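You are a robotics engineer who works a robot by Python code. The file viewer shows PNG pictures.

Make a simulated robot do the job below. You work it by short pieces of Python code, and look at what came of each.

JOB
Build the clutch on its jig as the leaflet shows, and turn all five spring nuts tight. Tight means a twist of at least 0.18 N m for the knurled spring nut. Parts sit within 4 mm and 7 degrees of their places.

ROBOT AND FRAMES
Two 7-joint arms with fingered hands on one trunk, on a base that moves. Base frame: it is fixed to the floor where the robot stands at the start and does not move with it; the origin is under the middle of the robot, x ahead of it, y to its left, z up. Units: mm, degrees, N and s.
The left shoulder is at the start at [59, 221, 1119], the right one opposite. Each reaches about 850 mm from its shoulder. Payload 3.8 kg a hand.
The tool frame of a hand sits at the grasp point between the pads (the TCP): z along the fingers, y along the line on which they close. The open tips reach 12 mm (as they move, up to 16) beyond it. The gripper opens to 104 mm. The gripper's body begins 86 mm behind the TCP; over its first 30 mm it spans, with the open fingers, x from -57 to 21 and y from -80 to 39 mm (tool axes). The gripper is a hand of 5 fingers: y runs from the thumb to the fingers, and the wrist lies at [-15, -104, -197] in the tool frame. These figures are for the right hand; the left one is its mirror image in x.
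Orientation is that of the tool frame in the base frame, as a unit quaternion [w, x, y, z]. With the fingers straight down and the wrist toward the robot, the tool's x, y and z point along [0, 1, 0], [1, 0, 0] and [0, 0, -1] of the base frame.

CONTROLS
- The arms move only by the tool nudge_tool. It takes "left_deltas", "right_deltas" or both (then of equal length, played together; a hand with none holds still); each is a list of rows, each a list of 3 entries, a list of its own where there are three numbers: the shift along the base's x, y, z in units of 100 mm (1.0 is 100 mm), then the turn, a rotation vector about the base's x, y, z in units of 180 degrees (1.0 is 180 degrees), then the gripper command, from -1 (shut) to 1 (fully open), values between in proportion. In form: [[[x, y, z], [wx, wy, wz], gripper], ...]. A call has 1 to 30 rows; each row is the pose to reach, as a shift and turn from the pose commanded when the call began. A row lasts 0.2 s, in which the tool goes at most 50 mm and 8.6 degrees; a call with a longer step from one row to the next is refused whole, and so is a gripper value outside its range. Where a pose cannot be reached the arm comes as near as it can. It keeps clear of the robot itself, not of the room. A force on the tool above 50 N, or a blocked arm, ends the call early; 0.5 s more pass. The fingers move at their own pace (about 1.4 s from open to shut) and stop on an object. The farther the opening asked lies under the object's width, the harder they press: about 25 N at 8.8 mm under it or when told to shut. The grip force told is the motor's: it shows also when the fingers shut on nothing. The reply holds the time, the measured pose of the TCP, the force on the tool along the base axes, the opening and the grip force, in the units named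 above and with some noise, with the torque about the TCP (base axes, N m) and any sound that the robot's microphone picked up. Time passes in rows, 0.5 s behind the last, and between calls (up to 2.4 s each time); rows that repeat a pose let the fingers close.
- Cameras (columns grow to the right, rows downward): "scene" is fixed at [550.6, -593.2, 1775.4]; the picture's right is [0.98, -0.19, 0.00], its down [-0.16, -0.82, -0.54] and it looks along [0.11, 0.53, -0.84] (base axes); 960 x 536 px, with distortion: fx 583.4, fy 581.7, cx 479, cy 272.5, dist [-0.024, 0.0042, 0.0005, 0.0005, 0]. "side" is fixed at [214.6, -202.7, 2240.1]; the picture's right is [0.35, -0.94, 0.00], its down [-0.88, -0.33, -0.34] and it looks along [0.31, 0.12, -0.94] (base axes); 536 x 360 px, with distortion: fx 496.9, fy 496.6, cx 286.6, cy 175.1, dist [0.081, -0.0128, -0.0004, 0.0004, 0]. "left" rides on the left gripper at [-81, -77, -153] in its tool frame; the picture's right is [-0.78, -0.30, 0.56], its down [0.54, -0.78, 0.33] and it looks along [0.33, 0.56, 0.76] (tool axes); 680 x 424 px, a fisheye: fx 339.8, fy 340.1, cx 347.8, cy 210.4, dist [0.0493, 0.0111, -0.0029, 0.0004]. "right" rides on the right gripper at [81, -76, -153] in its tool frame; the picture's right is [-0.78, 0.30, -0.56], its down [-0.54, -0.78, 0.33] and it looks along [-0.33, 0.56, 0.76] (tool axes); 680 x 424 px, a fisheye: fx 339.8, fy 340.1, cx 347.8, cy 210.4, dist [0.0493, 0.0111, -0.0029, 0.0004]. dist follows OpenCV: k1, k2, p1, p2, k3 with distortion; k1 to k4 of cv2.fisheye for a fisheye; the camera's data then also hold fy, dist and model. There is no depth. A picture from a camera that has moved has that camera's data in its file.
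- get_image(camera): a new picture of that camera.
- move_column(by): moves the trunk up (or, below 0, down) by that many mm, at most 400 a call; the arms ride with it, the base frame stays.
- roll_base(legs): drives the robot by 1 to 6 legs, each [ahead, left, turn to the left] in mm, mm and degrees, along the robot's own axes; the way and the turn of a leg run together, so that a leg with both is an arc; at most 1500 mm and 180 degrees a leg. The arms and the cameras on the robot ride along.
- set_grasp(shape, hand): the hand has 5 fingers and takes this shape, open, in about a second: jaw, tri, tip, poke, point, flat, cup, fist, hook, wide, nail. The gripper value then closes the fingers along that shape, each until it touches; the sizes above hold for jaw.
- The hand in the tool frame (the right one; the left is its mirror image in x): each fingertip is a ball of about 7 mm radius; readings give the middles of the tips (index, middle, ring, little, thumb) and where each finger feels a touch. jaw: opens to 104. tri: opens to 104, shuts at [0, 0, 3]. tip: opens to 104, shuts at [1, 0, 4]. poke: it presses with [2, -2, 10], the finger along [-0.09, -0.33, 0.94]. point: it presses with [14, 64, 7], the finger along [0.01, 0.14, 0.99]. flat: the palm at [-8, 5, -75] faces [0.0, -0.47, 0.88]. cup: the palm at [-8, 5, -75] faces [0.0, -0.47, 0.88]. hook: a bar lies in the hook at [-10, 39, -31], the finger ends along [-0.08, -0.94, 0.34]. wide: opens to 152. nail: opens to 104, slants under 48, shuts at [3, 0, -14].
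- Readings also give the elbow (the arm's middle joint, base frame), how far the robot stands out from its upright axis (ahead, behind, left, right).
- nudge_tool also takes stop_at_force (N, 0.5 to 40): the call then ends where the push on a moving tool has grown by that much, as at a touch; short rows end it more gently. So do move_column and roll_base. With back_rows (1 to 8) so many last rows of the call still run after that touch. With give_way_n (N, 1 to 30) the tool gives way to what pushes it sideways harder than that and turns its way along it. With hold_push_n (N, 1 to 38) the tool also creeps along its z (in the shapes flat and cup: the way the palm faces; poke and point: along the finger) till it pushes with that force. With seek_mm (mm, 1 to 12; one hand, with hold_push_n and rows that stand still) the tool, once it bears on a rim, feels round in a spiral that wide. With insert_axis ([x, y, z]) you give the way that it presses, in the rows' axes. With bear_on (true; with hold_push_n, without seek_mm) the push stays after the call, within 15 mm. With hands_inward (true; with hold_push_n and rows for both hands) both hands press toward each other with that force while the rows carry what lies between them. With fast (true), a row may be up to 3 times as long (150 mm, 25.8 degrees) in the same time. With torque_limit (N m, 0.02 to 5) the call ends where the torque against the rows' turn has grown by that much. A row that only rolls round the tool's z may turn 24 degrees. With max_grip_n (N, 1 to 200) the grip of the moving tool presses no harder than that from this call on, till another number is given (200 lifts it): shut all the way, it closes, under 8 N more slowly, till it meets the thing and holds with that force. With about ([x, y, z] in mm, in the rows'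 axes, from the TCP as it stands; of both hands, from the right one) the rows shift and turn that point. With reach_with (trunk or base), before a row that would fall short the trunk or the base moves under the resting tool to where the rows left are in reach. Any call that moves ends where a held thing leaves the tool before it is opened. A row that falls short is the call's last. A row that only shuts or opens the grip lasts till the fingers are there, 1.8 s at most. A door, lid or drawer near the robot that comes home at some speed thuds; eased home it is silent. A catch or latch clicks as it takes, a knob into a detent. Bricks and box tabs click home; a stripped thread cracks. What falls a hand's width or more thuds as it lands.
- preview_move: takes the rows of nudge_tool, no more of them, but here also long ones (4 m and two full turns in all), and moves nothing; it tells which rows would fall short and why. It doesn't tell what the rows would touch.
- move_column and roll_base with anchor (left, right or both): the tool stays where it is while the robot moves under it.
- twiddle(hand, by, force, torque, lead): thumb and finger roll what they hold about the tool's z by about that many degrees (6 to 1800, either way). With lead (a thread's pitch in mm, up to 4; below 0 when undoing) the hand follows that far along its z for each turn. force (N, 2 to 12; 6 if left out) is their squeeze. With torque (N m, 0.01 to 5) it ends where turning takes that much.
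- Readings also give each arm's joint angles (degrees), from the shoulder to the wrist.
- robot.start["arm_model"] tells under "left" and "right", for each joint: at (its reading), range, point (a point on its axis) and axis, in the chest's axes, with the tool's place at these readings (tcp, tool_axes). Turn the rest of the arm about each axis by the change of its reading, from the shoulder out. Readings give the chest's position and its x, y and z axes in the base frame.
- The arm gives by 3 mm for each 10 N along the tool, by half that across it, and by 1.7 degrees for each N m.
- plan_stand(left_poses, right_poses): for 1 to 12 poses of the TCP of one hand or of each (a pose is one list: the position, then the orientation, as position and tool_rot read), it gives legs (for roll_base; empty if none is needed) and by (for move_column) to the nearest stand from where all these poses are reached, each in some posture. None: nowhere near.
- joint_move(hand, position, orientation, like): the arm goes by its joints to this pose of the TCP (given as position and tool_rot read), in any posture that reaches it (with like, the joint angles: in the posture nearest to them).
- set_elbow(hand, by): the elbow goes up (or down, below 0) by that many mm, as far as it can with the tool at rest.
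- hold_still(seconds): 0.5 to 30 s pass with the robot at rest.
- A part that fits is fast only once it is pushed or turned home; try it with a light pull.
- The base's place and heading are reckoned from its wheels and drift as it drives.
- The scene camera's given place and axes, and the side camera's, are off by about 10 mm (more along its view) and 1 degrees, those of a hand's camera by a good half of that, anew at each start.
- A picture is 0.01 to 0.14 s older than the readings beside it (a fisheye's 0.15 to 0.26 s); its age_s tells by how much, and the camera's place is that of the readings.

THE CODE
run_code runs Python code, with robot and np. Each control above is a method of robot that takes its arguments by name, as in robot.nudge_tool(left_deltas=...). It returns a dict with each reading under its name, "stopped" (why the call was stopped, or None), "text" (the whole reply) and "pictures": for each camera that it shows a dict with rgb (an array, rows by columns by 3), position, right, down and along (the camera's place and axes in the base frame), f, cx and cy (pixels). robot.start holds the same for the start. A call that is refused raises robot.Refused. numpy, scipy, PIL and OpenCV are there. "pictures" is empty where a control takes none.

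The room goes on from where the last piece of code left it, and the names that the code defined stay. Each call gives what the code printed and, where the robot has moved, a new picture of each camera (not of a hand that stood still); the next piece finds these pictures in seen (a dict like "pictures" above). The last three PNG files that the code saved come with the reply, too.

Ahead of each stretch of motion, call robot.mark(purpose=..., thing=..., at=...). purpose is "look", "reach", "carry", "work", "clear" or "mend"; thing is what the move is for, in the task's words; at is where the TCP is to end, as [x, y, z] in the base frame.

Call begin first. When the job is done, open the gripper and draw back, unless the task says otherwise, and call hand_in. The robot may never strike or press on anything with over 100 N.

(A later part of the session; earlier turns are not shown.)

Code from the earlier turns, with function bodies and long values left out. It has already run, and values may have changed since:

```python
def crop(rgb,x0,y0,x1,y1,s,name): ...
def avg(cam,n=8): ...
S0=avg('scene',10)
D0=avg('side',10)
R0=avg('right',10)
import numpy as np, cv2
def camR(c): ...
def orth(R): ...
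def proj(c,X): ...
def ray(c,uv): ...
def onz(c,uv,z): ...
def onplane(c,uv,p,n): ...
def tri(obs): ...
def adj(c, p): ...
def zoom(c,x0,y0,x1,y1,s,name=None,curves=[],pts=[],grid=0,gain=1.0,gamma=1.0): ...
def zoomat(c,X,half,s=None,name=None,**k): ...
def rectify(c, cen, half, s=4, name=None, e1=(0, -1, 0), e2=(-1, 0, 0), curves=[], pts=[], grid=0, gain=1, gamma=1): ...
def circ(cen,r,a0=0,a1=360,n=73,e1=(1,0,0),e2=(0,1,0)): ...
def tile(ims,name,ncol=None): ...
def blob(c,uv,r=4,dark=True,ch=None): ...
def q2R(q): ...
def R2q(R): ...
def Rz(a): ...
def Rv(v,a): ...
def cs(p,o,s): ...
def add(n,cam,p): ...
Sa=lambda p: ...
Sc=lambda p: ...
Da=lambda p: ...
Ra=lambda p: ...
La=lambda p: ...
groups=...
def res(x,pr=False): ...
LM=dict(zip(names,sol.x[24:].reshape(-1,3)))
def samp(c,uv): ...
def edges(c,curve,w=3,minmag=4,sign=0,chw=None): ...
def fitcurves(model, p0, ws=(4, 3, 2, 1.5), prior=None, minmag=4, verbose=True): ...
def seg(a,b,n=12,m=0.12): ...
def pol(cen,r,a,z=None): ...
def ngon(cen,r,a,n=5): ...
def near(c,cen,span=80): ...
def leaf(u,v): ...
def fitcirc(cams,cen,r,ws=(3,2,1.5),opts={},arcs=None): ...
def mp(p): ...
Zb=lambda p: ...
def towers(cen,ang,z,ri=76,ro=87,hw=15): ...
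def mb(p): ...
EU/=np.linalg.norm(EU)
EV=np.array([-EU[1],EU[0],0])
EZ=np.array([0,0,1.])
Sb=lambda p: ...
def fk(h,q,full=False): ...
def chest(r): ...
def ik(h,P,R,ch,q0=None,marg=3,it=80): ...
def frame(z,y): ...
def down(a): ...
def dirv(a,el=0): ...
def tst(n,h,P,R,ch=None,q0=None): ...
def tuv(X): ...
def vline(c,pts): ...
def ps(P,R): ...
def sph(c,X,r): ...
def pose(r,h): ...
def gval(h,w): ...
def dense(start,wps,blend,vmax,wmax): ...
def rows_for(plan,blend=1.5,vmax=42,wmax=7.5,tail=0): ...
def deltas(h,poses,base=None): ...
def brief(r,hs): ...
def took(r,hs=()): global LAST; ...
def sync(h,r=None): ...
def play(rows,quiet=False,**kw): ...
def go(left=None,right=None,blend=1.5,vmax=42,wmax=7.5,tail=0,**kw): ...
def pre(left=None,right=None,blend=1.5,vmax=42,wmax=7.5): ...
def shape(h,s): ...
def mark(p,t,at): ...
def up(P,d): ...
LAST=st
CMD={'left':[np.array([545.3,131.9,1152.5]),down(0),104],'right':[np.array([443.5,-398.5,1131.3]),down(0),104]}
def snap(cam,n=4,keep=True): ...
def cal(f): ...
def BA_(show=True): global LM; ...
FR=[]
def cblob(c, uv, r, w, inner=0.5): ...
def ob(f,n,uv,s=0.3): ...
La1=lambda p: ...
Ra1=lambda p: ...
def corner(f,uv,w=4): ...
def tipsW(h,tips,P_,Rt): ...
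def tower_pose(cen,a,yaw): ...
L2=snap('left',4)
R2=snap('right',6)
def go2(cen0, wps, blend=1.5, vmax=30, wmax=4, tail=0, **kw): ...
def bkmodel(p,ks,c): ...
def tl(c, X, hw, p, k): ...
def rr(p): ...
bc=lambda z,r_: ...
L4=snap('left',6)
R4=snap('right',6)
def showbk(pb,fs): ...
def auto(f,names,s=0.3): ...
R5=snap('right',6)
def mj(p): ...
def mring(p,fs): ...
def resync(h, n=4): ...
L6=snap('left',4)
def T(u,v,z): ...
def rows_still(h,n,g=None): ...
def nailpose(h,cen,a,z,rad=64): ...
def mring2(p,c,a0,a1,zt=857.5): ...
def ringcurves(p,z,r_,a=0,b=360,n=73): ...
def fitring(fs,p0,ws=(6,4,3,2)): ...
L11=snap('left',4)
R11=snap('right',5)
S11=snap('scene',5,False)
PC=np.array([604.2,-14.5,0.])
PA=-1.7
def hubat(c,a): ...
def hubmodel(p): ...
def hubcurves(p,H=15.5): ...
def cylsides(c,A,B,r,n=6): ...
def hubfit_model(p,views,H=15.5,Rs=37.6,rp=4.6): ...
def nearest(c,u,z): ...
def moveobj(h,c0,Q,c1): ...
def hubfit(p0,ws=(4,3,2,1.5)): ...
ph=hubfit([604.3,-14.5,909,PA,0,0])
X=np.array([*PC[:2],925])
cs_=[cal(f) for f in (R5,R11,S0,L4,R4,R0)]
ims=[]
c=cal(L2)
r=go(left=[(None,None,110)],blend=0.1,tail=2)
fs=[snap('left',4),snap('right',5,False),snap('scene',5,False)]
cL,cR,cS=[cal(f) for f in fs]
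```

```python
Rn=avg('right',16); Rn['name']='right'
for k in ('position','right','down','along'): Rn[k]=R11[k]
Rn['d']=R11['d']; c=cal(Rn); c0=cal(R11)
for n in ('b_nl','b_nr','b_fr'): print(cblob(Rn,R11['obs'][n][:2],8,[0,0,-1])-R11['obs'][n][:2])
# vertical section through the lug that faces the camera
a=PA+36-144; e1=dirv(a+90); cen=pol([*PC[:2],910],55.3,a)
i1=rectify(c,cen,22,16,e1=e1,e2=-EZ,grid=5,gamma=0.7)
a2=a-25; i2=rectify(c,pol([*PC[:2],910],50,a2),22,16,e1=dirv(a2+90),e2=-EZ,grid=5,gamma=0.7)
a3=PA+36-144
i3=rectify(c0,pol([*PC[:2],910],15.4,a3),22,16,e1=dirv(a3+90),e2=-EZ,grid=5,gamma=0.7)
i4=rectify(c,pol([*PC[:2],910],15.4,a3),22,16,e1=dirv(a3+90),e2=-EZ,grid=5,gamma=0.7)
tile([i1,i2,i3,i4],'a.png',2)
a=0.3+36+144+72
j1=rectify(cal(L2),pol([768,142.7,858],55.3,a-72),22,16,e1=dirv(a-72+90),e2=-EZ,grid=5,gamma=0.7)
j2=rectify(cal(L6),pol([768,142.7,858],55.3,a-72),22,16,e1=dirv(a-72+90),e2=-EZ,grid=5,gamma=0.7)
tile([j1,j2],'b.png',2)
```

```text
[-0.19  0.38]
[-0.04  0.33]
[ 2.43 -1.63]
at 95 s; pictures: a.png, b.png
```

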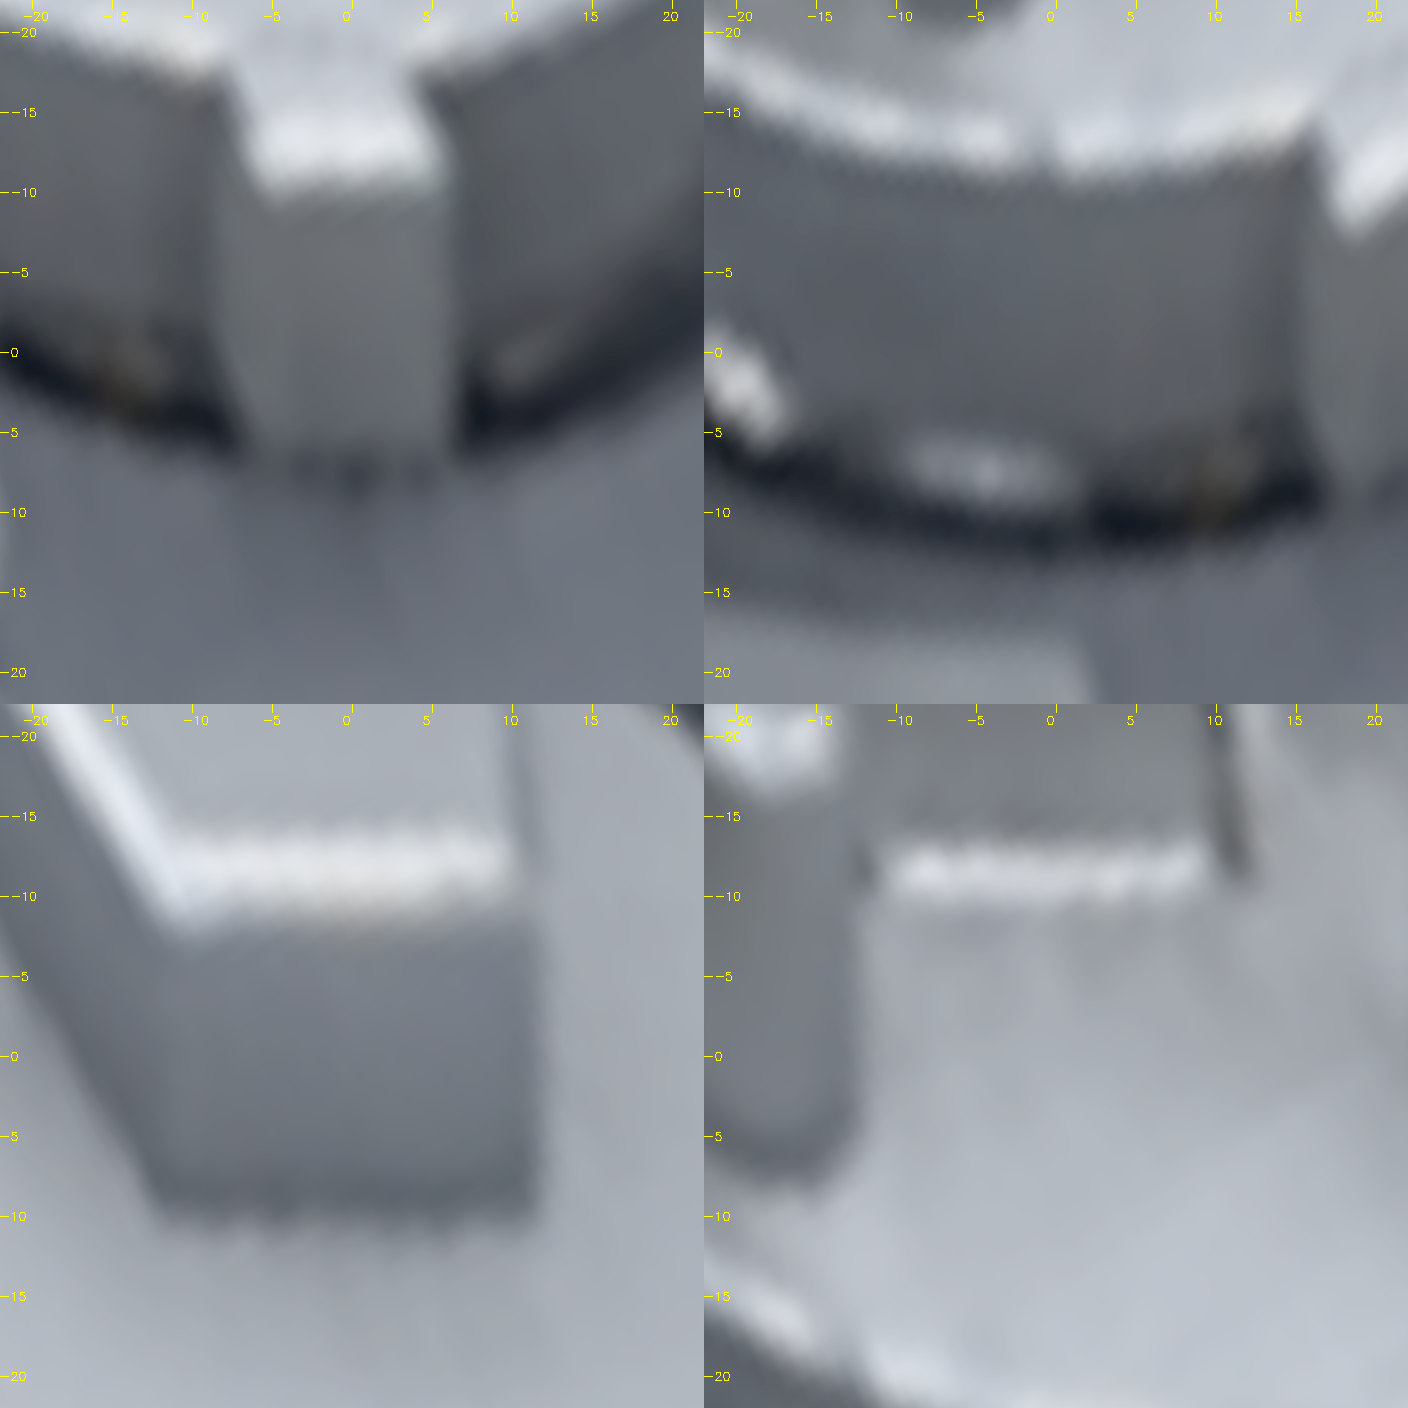

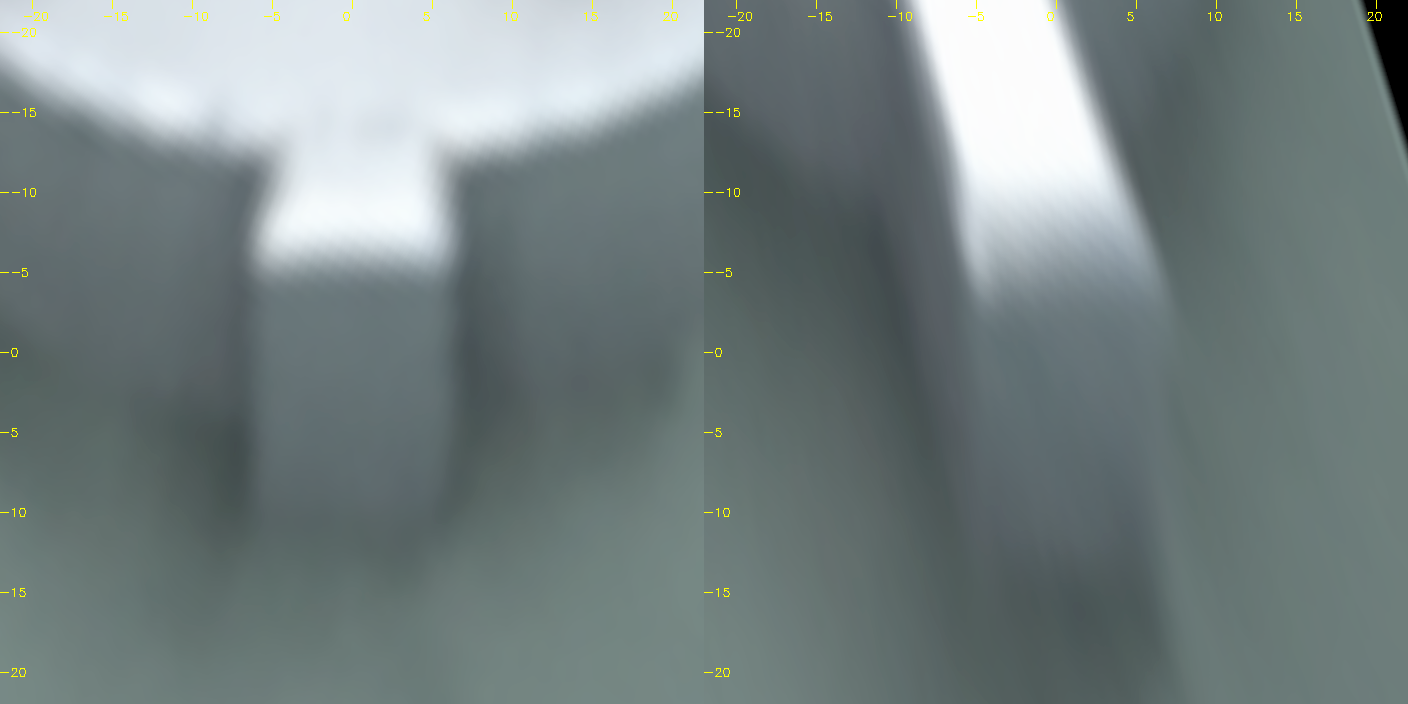

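```python
BKC=np.array([604.7,-15.2,0])
ims=[]
for f,hw in ((R11,62),(R5,62),(L11,62),(S11,36)):
    c=cal(f); cv=[(circ(up(BKC,903.5),r_),0) for r_ in (44.5,50)]+[(circ([*PC[:2],899.8],41),2)]
    ims.append(zoomat(c,[*PC[:2],902],hw,360/hw,curves=cv,gamma=0.75))
tile(ims,'a.png',2)
def sect(f,cen,a,r_,z,half=20,g=0.65): return rectify(cal(f),pol([*cen[:2],z],r_,a),half,11,e1=dirv(a+90),e2=-EZ,grid=5,gamma=g)
ims=[sect(R11,BKC,-129,50,900),sect(R11,BKC,51,-44.3,900),sect(R11,BKC,-129+180,44.3,900)[:, ::-1],
     sect(R2,[523.9,210],-160,50,865),sect(R2,[523.9,210],40,44.3,860)[:, ::-1],sect(R11,BKC,-110,89.5,900,half=20)]
tile(ims,'b.png',3)
```

```text
at 95 s; pictures: a.png, b.png
```

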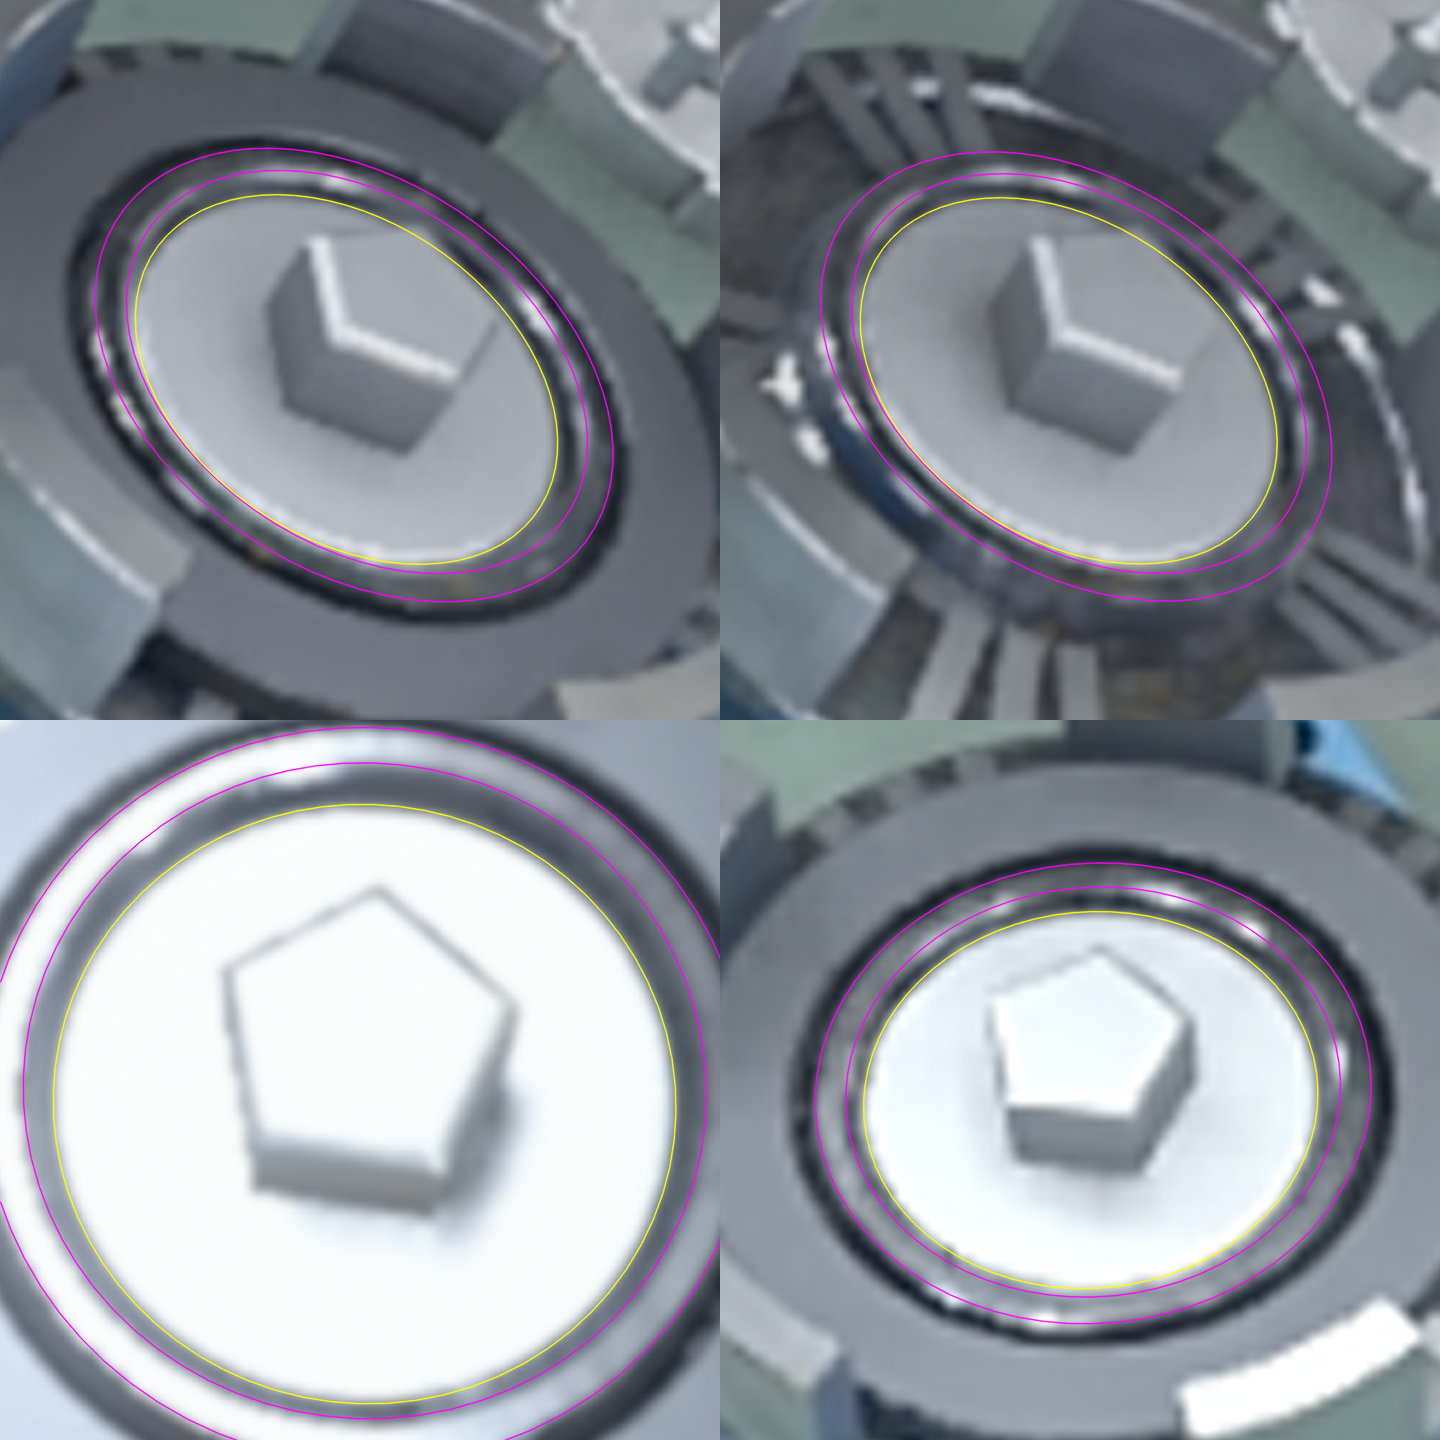

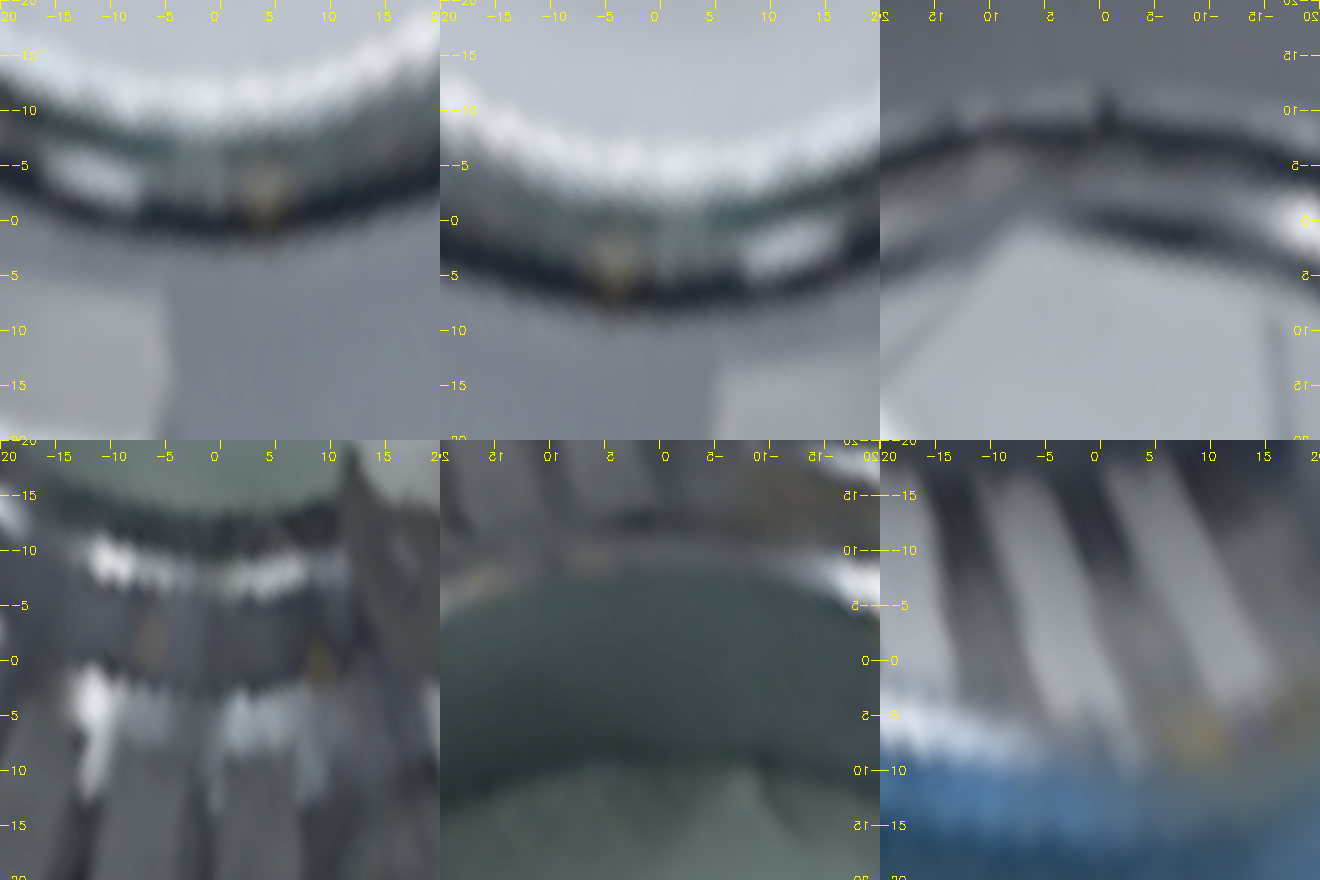

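```python
WAIT_L=np.array([668,130,1020.])
mark('clear','hub',WAIT_L)
a=CMD['left'][0].copy()
r=go(left=[(up(a,20),None,112,12),(up(a,75),None,112,25),(WAIT_L,down(-35),70)],tail=1)
L13=snap('left',6); auto(L13,['b_fl','b_nl','t_fl','t_nl','h1','h4','h5','l_br','ic_red','l_tr']); BA_(False); JC=np.mean([LM[n] for n in groups[0]],0)
Sb=lambda p:cs(p,(560,260),7)
for a,b in [((770,92),(1082,228)),((846,184),(1133,228)),((926,277),(1181,232)),((1008,374),(1229,234)),((953,618),(1264,306)),((1033,722),(1311,312))]:
    X,e=tri([(cal(S0),Sb(a)),(cal(D0),Da(b))]); print(tuv(X),e)
def fplate(p,W=None):
    # p: u,v,z,spin,lean ; returns mapper from plate coords (x along u, y up, n along v)
    e1=EU; e2=Rv(EU,p[4])@EZ; n=np.cross(e2,e1); Q=np.stack([e1,e2,n],1)@Rz(p[3]); c=T(p[0],p[1],p[2])
    return lambda X:np.atleast_2d(X)@Q.T+c
def foutline(z=0,ro=73.5,rt=88.5,hw=19.3,a0=90):
    o=[]
    for k in range(5):
        a=a0+72*k; o+=[circ([0,0,z],rt,a-hw,a+hw,12),circ([0,0,z],ro,a+hw,a+72-hw,10)]
    o=np.concatenate(o); return np.r_[o,o[:1]]
fr=[f for f in FR if f['name']=='left'][-6:]
print([ (i,f['name'],np.round(f['position'])) for i,f in enumerate(FR)])
```

```text
t=97.5 stop=None
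 left: P=[ 667.6  130.4 1017.6] dP=[-0.4  0.4 -2.4] dR=[-0.04 -0.41 -0.38] F=[-0.1, 0.0, 1.0] M=[0.05, -0.01, 0.0] w=72.2 gf=3.3 q=[107, 36, -84, 72, 91, -64, 1] el=[313, 368, 1149]
  left joints allow a turn about the tool's z of: [50.0, -120.0]
b_fl [1.5 0.6]; b_nl [1.5 0.5]; t_fl [ 0.9 -0.2]; t_nl [0.9 0.5]; h1 [0.9 0.3]; h4 [1. 0.]; h5 [1.  0.3]; l_br [0.9 0.2]; ic_red [0.4 0.3]; l_tr [ 0.9 -0.2]; 
[[ 283.76 -228.03  989.46]] [-0.42  0.27  0.16 -0.88]
[[ 283.28 -256.48  990.48]] [-0.15  0.1   0.06 -0.31]
[[ 284.15 -283.95  989.06]] [-0.27  0.17  0.11 -0.58]
[[ 285.71 -311.41  986.72]] [-0.23  0.15  0.09 -0.49]
[[ 265.16 -340.77  938.29]] [ 0.04 -0.03 -0.01  0.09]
[[ 265.79 -368.76  935.26]] [-0.11  0.08  0.04 -0.25]
[(0, 'scene', array([ 551., -593., 1775.])), (1, 'side', array([ 215., -203., 2240.])), (2, 'left', array([ 469.,   50., 1306.])), (3, 'right', array([ 368., -317., 1285.])), (4, 'left', array([ 550.,  129., 1088.])), (5, 'right', array([ 356.,  141., 1089.])), (6, 'scene', array([ 551., -593., 1775.])), (7, 'left', array([ 550.,  135., 1033.])), (8, 'right', array([ 361.,  142., 1034.])), (9, 'left', array([ 610.,  -96., 1112.])), (10, 'right', array([ 427.,  -37., 1110.])), (11, 'left', array([ 617., -132., 1081.])), (12, 'right', array([ 440.,  -74., 1110.])), (13, 'left', array([ 587.,  -20., 1152.])), (14, 'right', array([ 427., -228., 1158.])), (15, 'left', array([ 669.,  194., 1015.])), (16, 'left', array([ 670.,  197., 1032.])), (17, 'left', array([447.,  27., 997.])), (18, 'left', array([ 412.,  315., 1010.])), (19, 'right', array([ 404.,   48., 1013.])), (20, 'left', array([ 523.,  122., 1078.])), (21, 'right', array([ 510., -147., 1081.])), (22, 'left', array([ 572.,   79., 1153.])), (23, 'right', array([ 428., -226., 1153.])), (24, 'left', array([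 674.,   82., 1020.])), (25, 'left', array([ 508.,  -74., 1095.])), (26, 'right', array([ 429., -226., 1153.])), (27, 'left', array([ 508.,  -61., 1080.])), (28, 'left', array([ 507.,  -62., 1080.])), (29, 'left', array([ 556.,  109., 1170.]))]
at 97 s; pictures: scene, left, side
```

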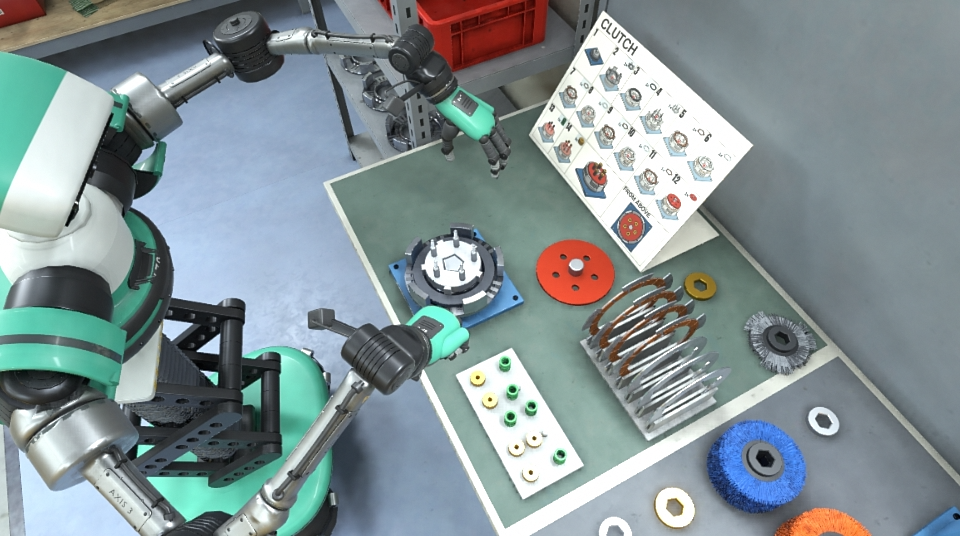

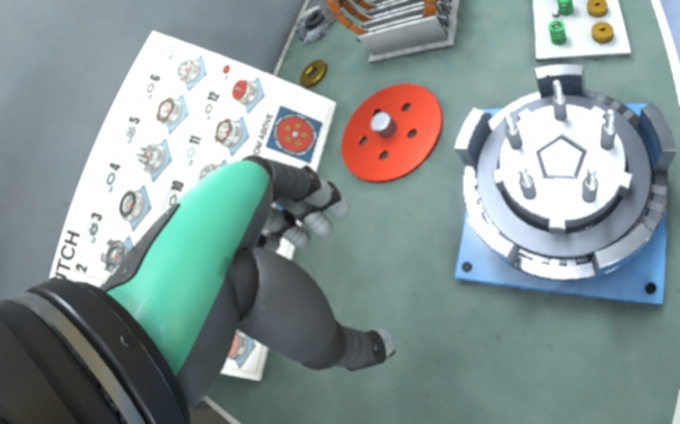

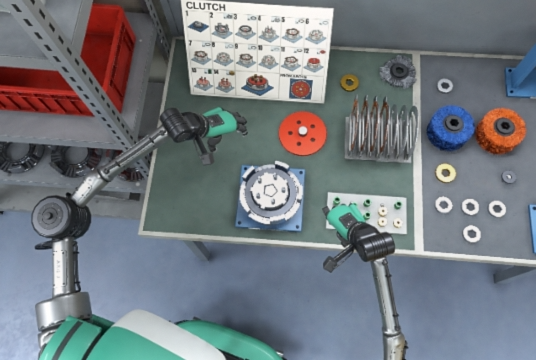

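```python
c20=cal(FR[20]); cS=cal(S0)
def fedges(p,c,ks=(0,1,4),inner=(0,180)):
    W=fplate(p); o=[]
    for k in ks:
        a=90+72*k; o.append((c,W(circ([0,0,0],p[5],a-p[6]+2,a+p[6]-2,10))))
        for s in (-1,1): o.append((c,W(seg(pol([0,0,0],76,a+s*p[6]),pol([0,0,0],87,a+s*p[6]),4,0.1))))
    o.append((c,W(circ([0,0,0],p[7],*inner,24))))
    return o
p0=[215.5,-228,934,0,0,88.5,19.3,57]
pf=fitcurves(lambda p:fedges(p,c20,(0,4),(-30,200))+fedges(p,cS,(0,1,4),(60,200)),p0,(3,2,1.5))
W=fplate(pf); cv=[(W(foutline(0,73.5,pf[5],pf[6])),0),(W(circ([0,0,0],pf[7])),1)]
tile([zoomat(c,W([0,0,0])[0],hw,360/hw,curves=cv,gamma=0.8) for c,hw in ((c20,80),(cS,60),(cal(D0),40),(cal(R4),80))],'a.png',2)
def plate_grip(u,v,z,rg,spin=0):
    d=dirv(np.degrees(np.arctan2(EU[1],EU[0])),-(18-spin)); return T(u,v,z)-d*(rg+3),frame(d,-EV)
Pg,Rg=plate_grip(215.5,-228,934,74)
GAP=-2.1+180
Rp=frame(dirv(GAP-180,0),EZ); Pp=pol([*BKC[:2],990],77,GAP)
pre(right=[(T(20,-225,1010),Rg,16),(Pg-Rg[:,2]*30,),(Pg,),(up(Pg,50),),(up(Pg,50)-EU*165,),(Pp,Rp),(up(Pp,-70),)])
pre(right=[(T(20,-225,1010),Rg,16),(Pg-Rg[:,2]*30,),(Pg,),(up(Pg,50),),(up(Pg,50)-EU*165,),(Pp,frame(dirv(GAP-180,12),EZ)),(up(Pp,-70),)])
Ps,Rs=plate_grip(215.5,-396,927,64)
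pre(right=[(T(20,-225,1010),Rg,16),(Ps-Rg[:,2]*30,),(Ps,),(up(Ps,50),),(up(Ps,50)-EU*165,)]);
```

```text
fit [ 209.65 -227.37  938.07   -0.32    0.38   88.68   19.47   58.19] n 130 med 0.14 inl 0.81
42 rows: every row is in reach
right fingertips at the last pose, as now bent (base frame): [[515.0, -11.0, 941.0], [480.0, -21.0, 916.0], [472.0, -36.0, 913.0], [465.0, -47.0, 911.0], [513.0, -11.0, 899.0]]
43 rows: every row is in reach
right fingertips at the last pose, as now bent (base frame): [[511.0, -11.0, 938.0], [482.0, -21.0, 907.0], [475.0, -36.0, 902.0], [468.0, -47.0, 899.0], [518.0, -11.0, 897.0]]
31 rows: every row is in reach
right fingertips at the last pose, as now bent (base frame): [[699.0, -422.0, 1004.0], [657.0, -409.0, 1004.0], [645.0, -409.0, 991.0], [634.0, -410.0, 983.0], [685.0, -383.0, 1005.0]]
at 97 s; pictures: scene, side, a.png
```

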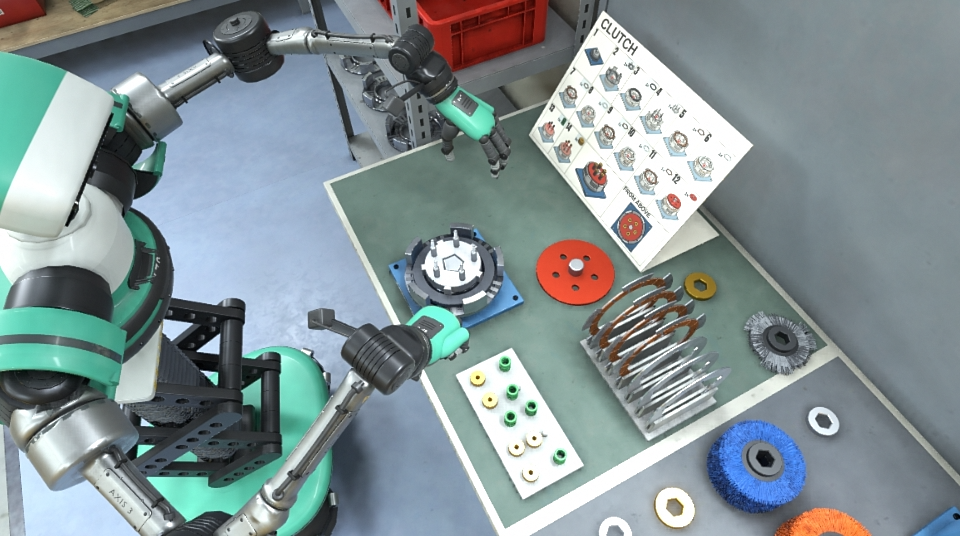

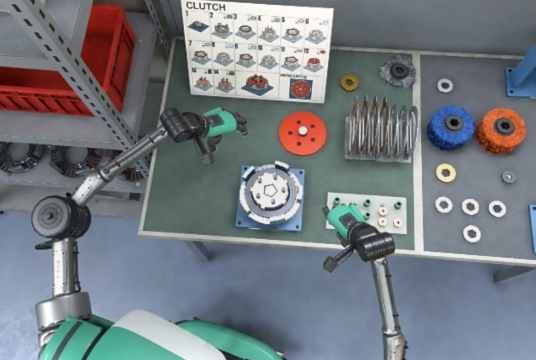

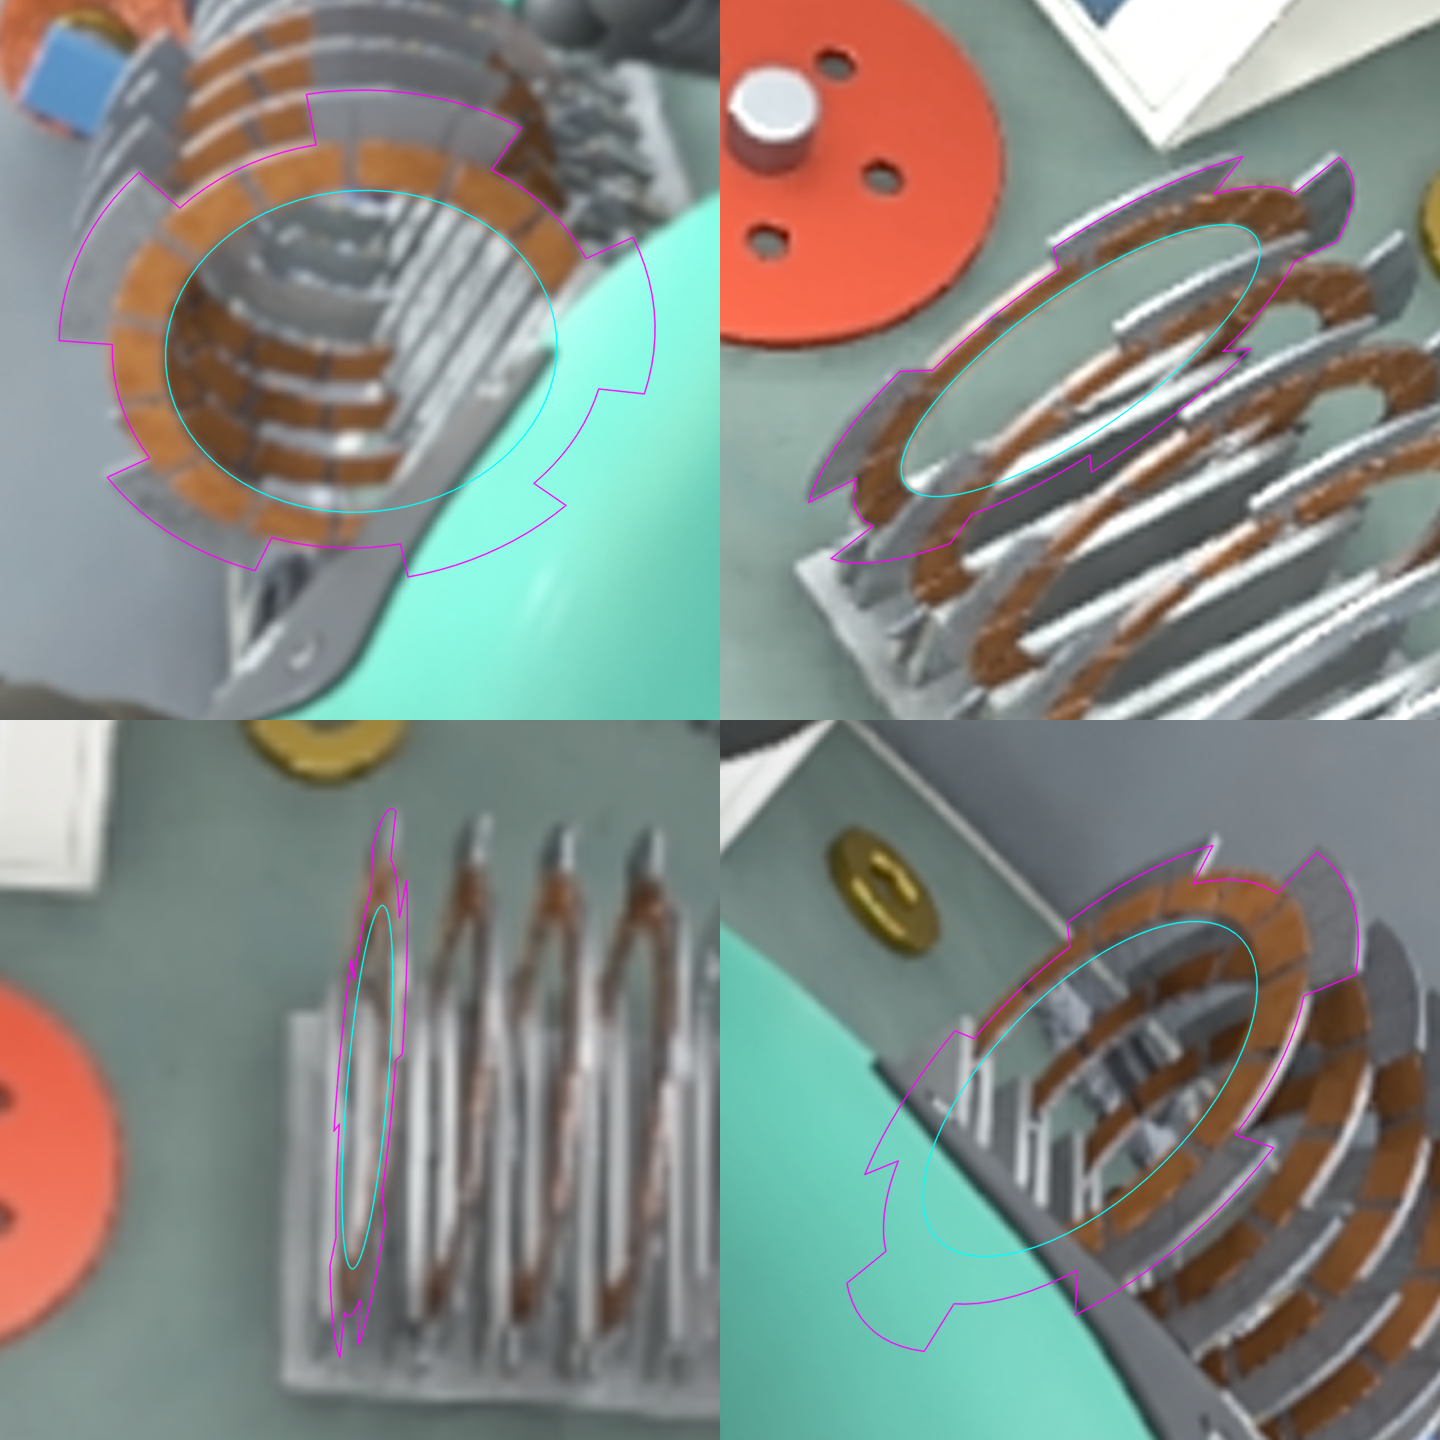

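```python
CMD['right'][0]=CMD['right'][0]+[0.2,-1.2,-0.7]
Pg,Rg=plate_grip(209.7,-227.4,938,74)
mark('reach','first friction plate',Pg)
shape('right','tri')
wps=[(T(30,-226,1005),Rg,18),(Pg-Rg[:,2]*50,None,18,25),(Pg-Rg[:,2]*34,None,18,10)]
rows=rows_for({'right':wps})['right']
print(len(rows),min((P+R@np.array(x))[2] for P,R,g in rows for x in ([-58,-68,-129],[-58,39,-86],[24,-68,-129],[81,-76,-153],[-15,-104,-197],[0,60,10],[-40,-10,-50])))
r=go(right=wps,tail=1); print(r['right_fingertips'])
```

```text
24 943.7150699467464
t=103.6 stop=None
 right: P=[ 768.2 -203.7  973.4] dP=[-0.51 -0.85  1.1 ] dR=[ 0.14  0.43 -0.12] F=[-0.4, -0.2, -0.1] M=[-0.04, 0.01, 0.02] w=17.1 gf=0.1 q=[50, 12, -24, 82, -27, -59, 128] el=[265, -270, 910]
  right joints allow a turn about the tool's z of: [190.0, -110.0]
[[8.8, 16.1, 4.3], [-8.5, 15.8, 3.3], [-24.5, -7.2, -55.0], [-36.5, -7.9, -61.9], [0.5, -17.3, 2.5]]
at 104 s; pictures: scene, right, side
```

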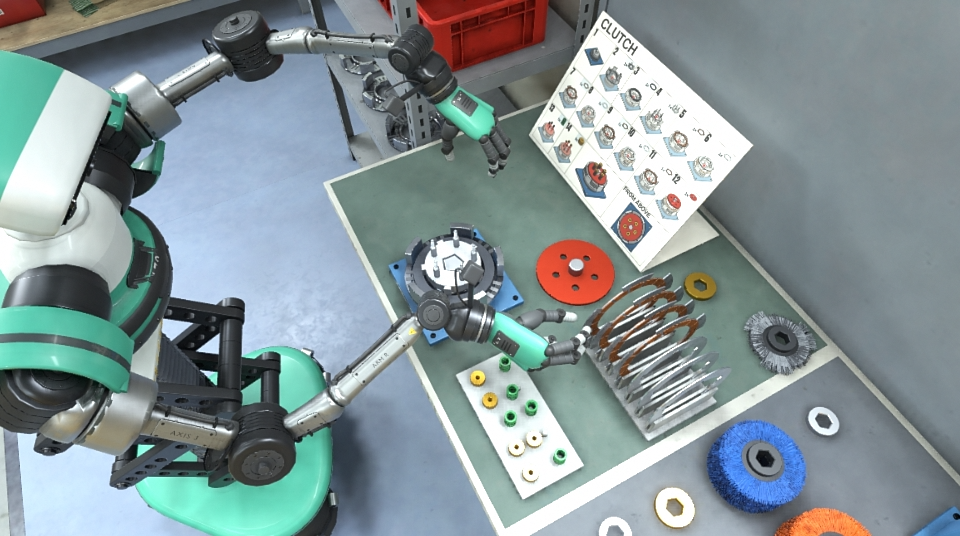

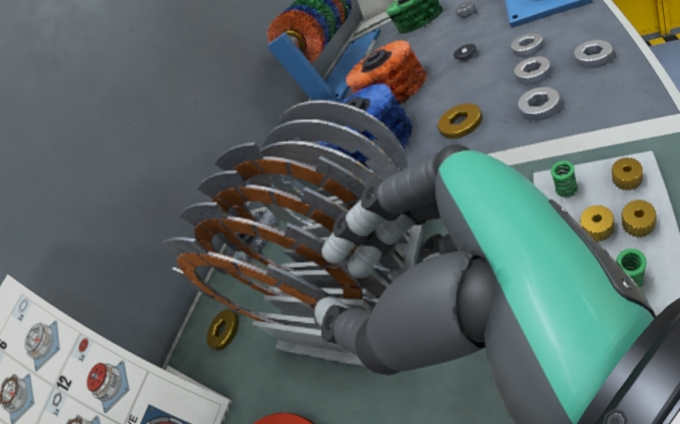

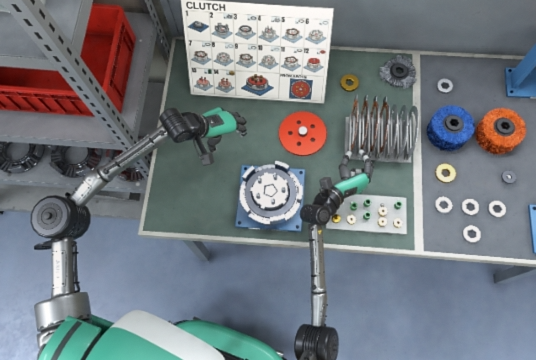

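```python
R14=snap('right',6); S14=snap('scene',6,False); D14=snap('side',6,False)
auto(R14,['n3','n4','n5','gw','l_br','l_tr','ic_red','t_fr','t_nr']); BA_(); JC=np.mean([LM[n] for n in groups[0]],0)
P_,Rt=pose(LAST,'right'); tips=np.array(LAST['right_fingertips'])[[0,1,4]]@Rt.T+P_
pl=[[209.7,-227.4-28*k,938,0,0] for k in range(4)]
cv=[(fplate(p)(foutline()),0) for p in pl[:2]]
i1=rectify(cal(S14),P_+Rt[:,0]*5-Rt[:,2]*25,70,5,e1=Rt[:,1],e2=-Rt[:,2],grid=10,curves=cv+[(sph(cal(S14),w,7),1) for w in tips],gamma=0.7)
i2=rectify(cal(D14),P_+Rt[:,0]*5-Rt[:,2]*25,70,5,e1=Rt[:,1],e2=-Rt[:,2],grid=10,curves=cv+[(sph(cal(D14),w,7),1) for w in tips],gamma=0.7)
tile([i1,i2],'a.png',2)
c=cal(R14); zoom(c,150,80,440,380,4.6,'b.png',curves=[(fplate(p)(foutline()),0) for p in pl]+[(sph(c,w,7),1) for w in tips]+[(circ(T(209.7,-227.4-28*k,927),73.5,e1=EU,e2=EZ),2) for k in (4,5,6)],gamma=0.7);
```

```text
n3 [-5.   2.5]; n4 [-4.8  3.4]; n5 [-4.2  3.1]; gw [-2.5  0.3]; l_br [-3.2  0.6]; l_tr [-1.7  0.5]; ic_red [-2.4  0. ]; t_fr [-3.6  2.1]; t_nr [-3.7  2.6]; 
  out 12 right ic_nut [-0.19 -0.93]
scene [-0.59  4.59 -3.52  0.58 -0.66  0.33] +- [1.85 2.16 1.37 0.11 0.1  0.07]
side [ 2.06  1.94 -6.55  0.34  0.17 -0.15] +- [4.02 4.39 1.79 0.17 0.16 0.07]
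left [-0.7  -2.5  -5.84 -0.18  0.09  0.48] +- [0.56 0.47 0.75 0.08 0.08 0.07]
right [ 3.24 -2.31 14.55 -0.42 -0.02  0.18] +- [0.5  0.58 0.75 0.08 0.07 0.07]
frame devs [[ 0.59 -0.42 -0.08  0.09  0.02 -0.  ]
 [-0.03 -0.29  0.17  0.02  0.01 -0.07]
 [-0.49 -0.14  0.36  0.01 -0.08  0.02]
 [ 0.47 -0.78 -0.84  0.06  0.12 -0.12]]
jig [604.74 -14.02 860.07] +- [0.44 0.35 0.88]
at 104 s; pictures: a.png, b.png
```

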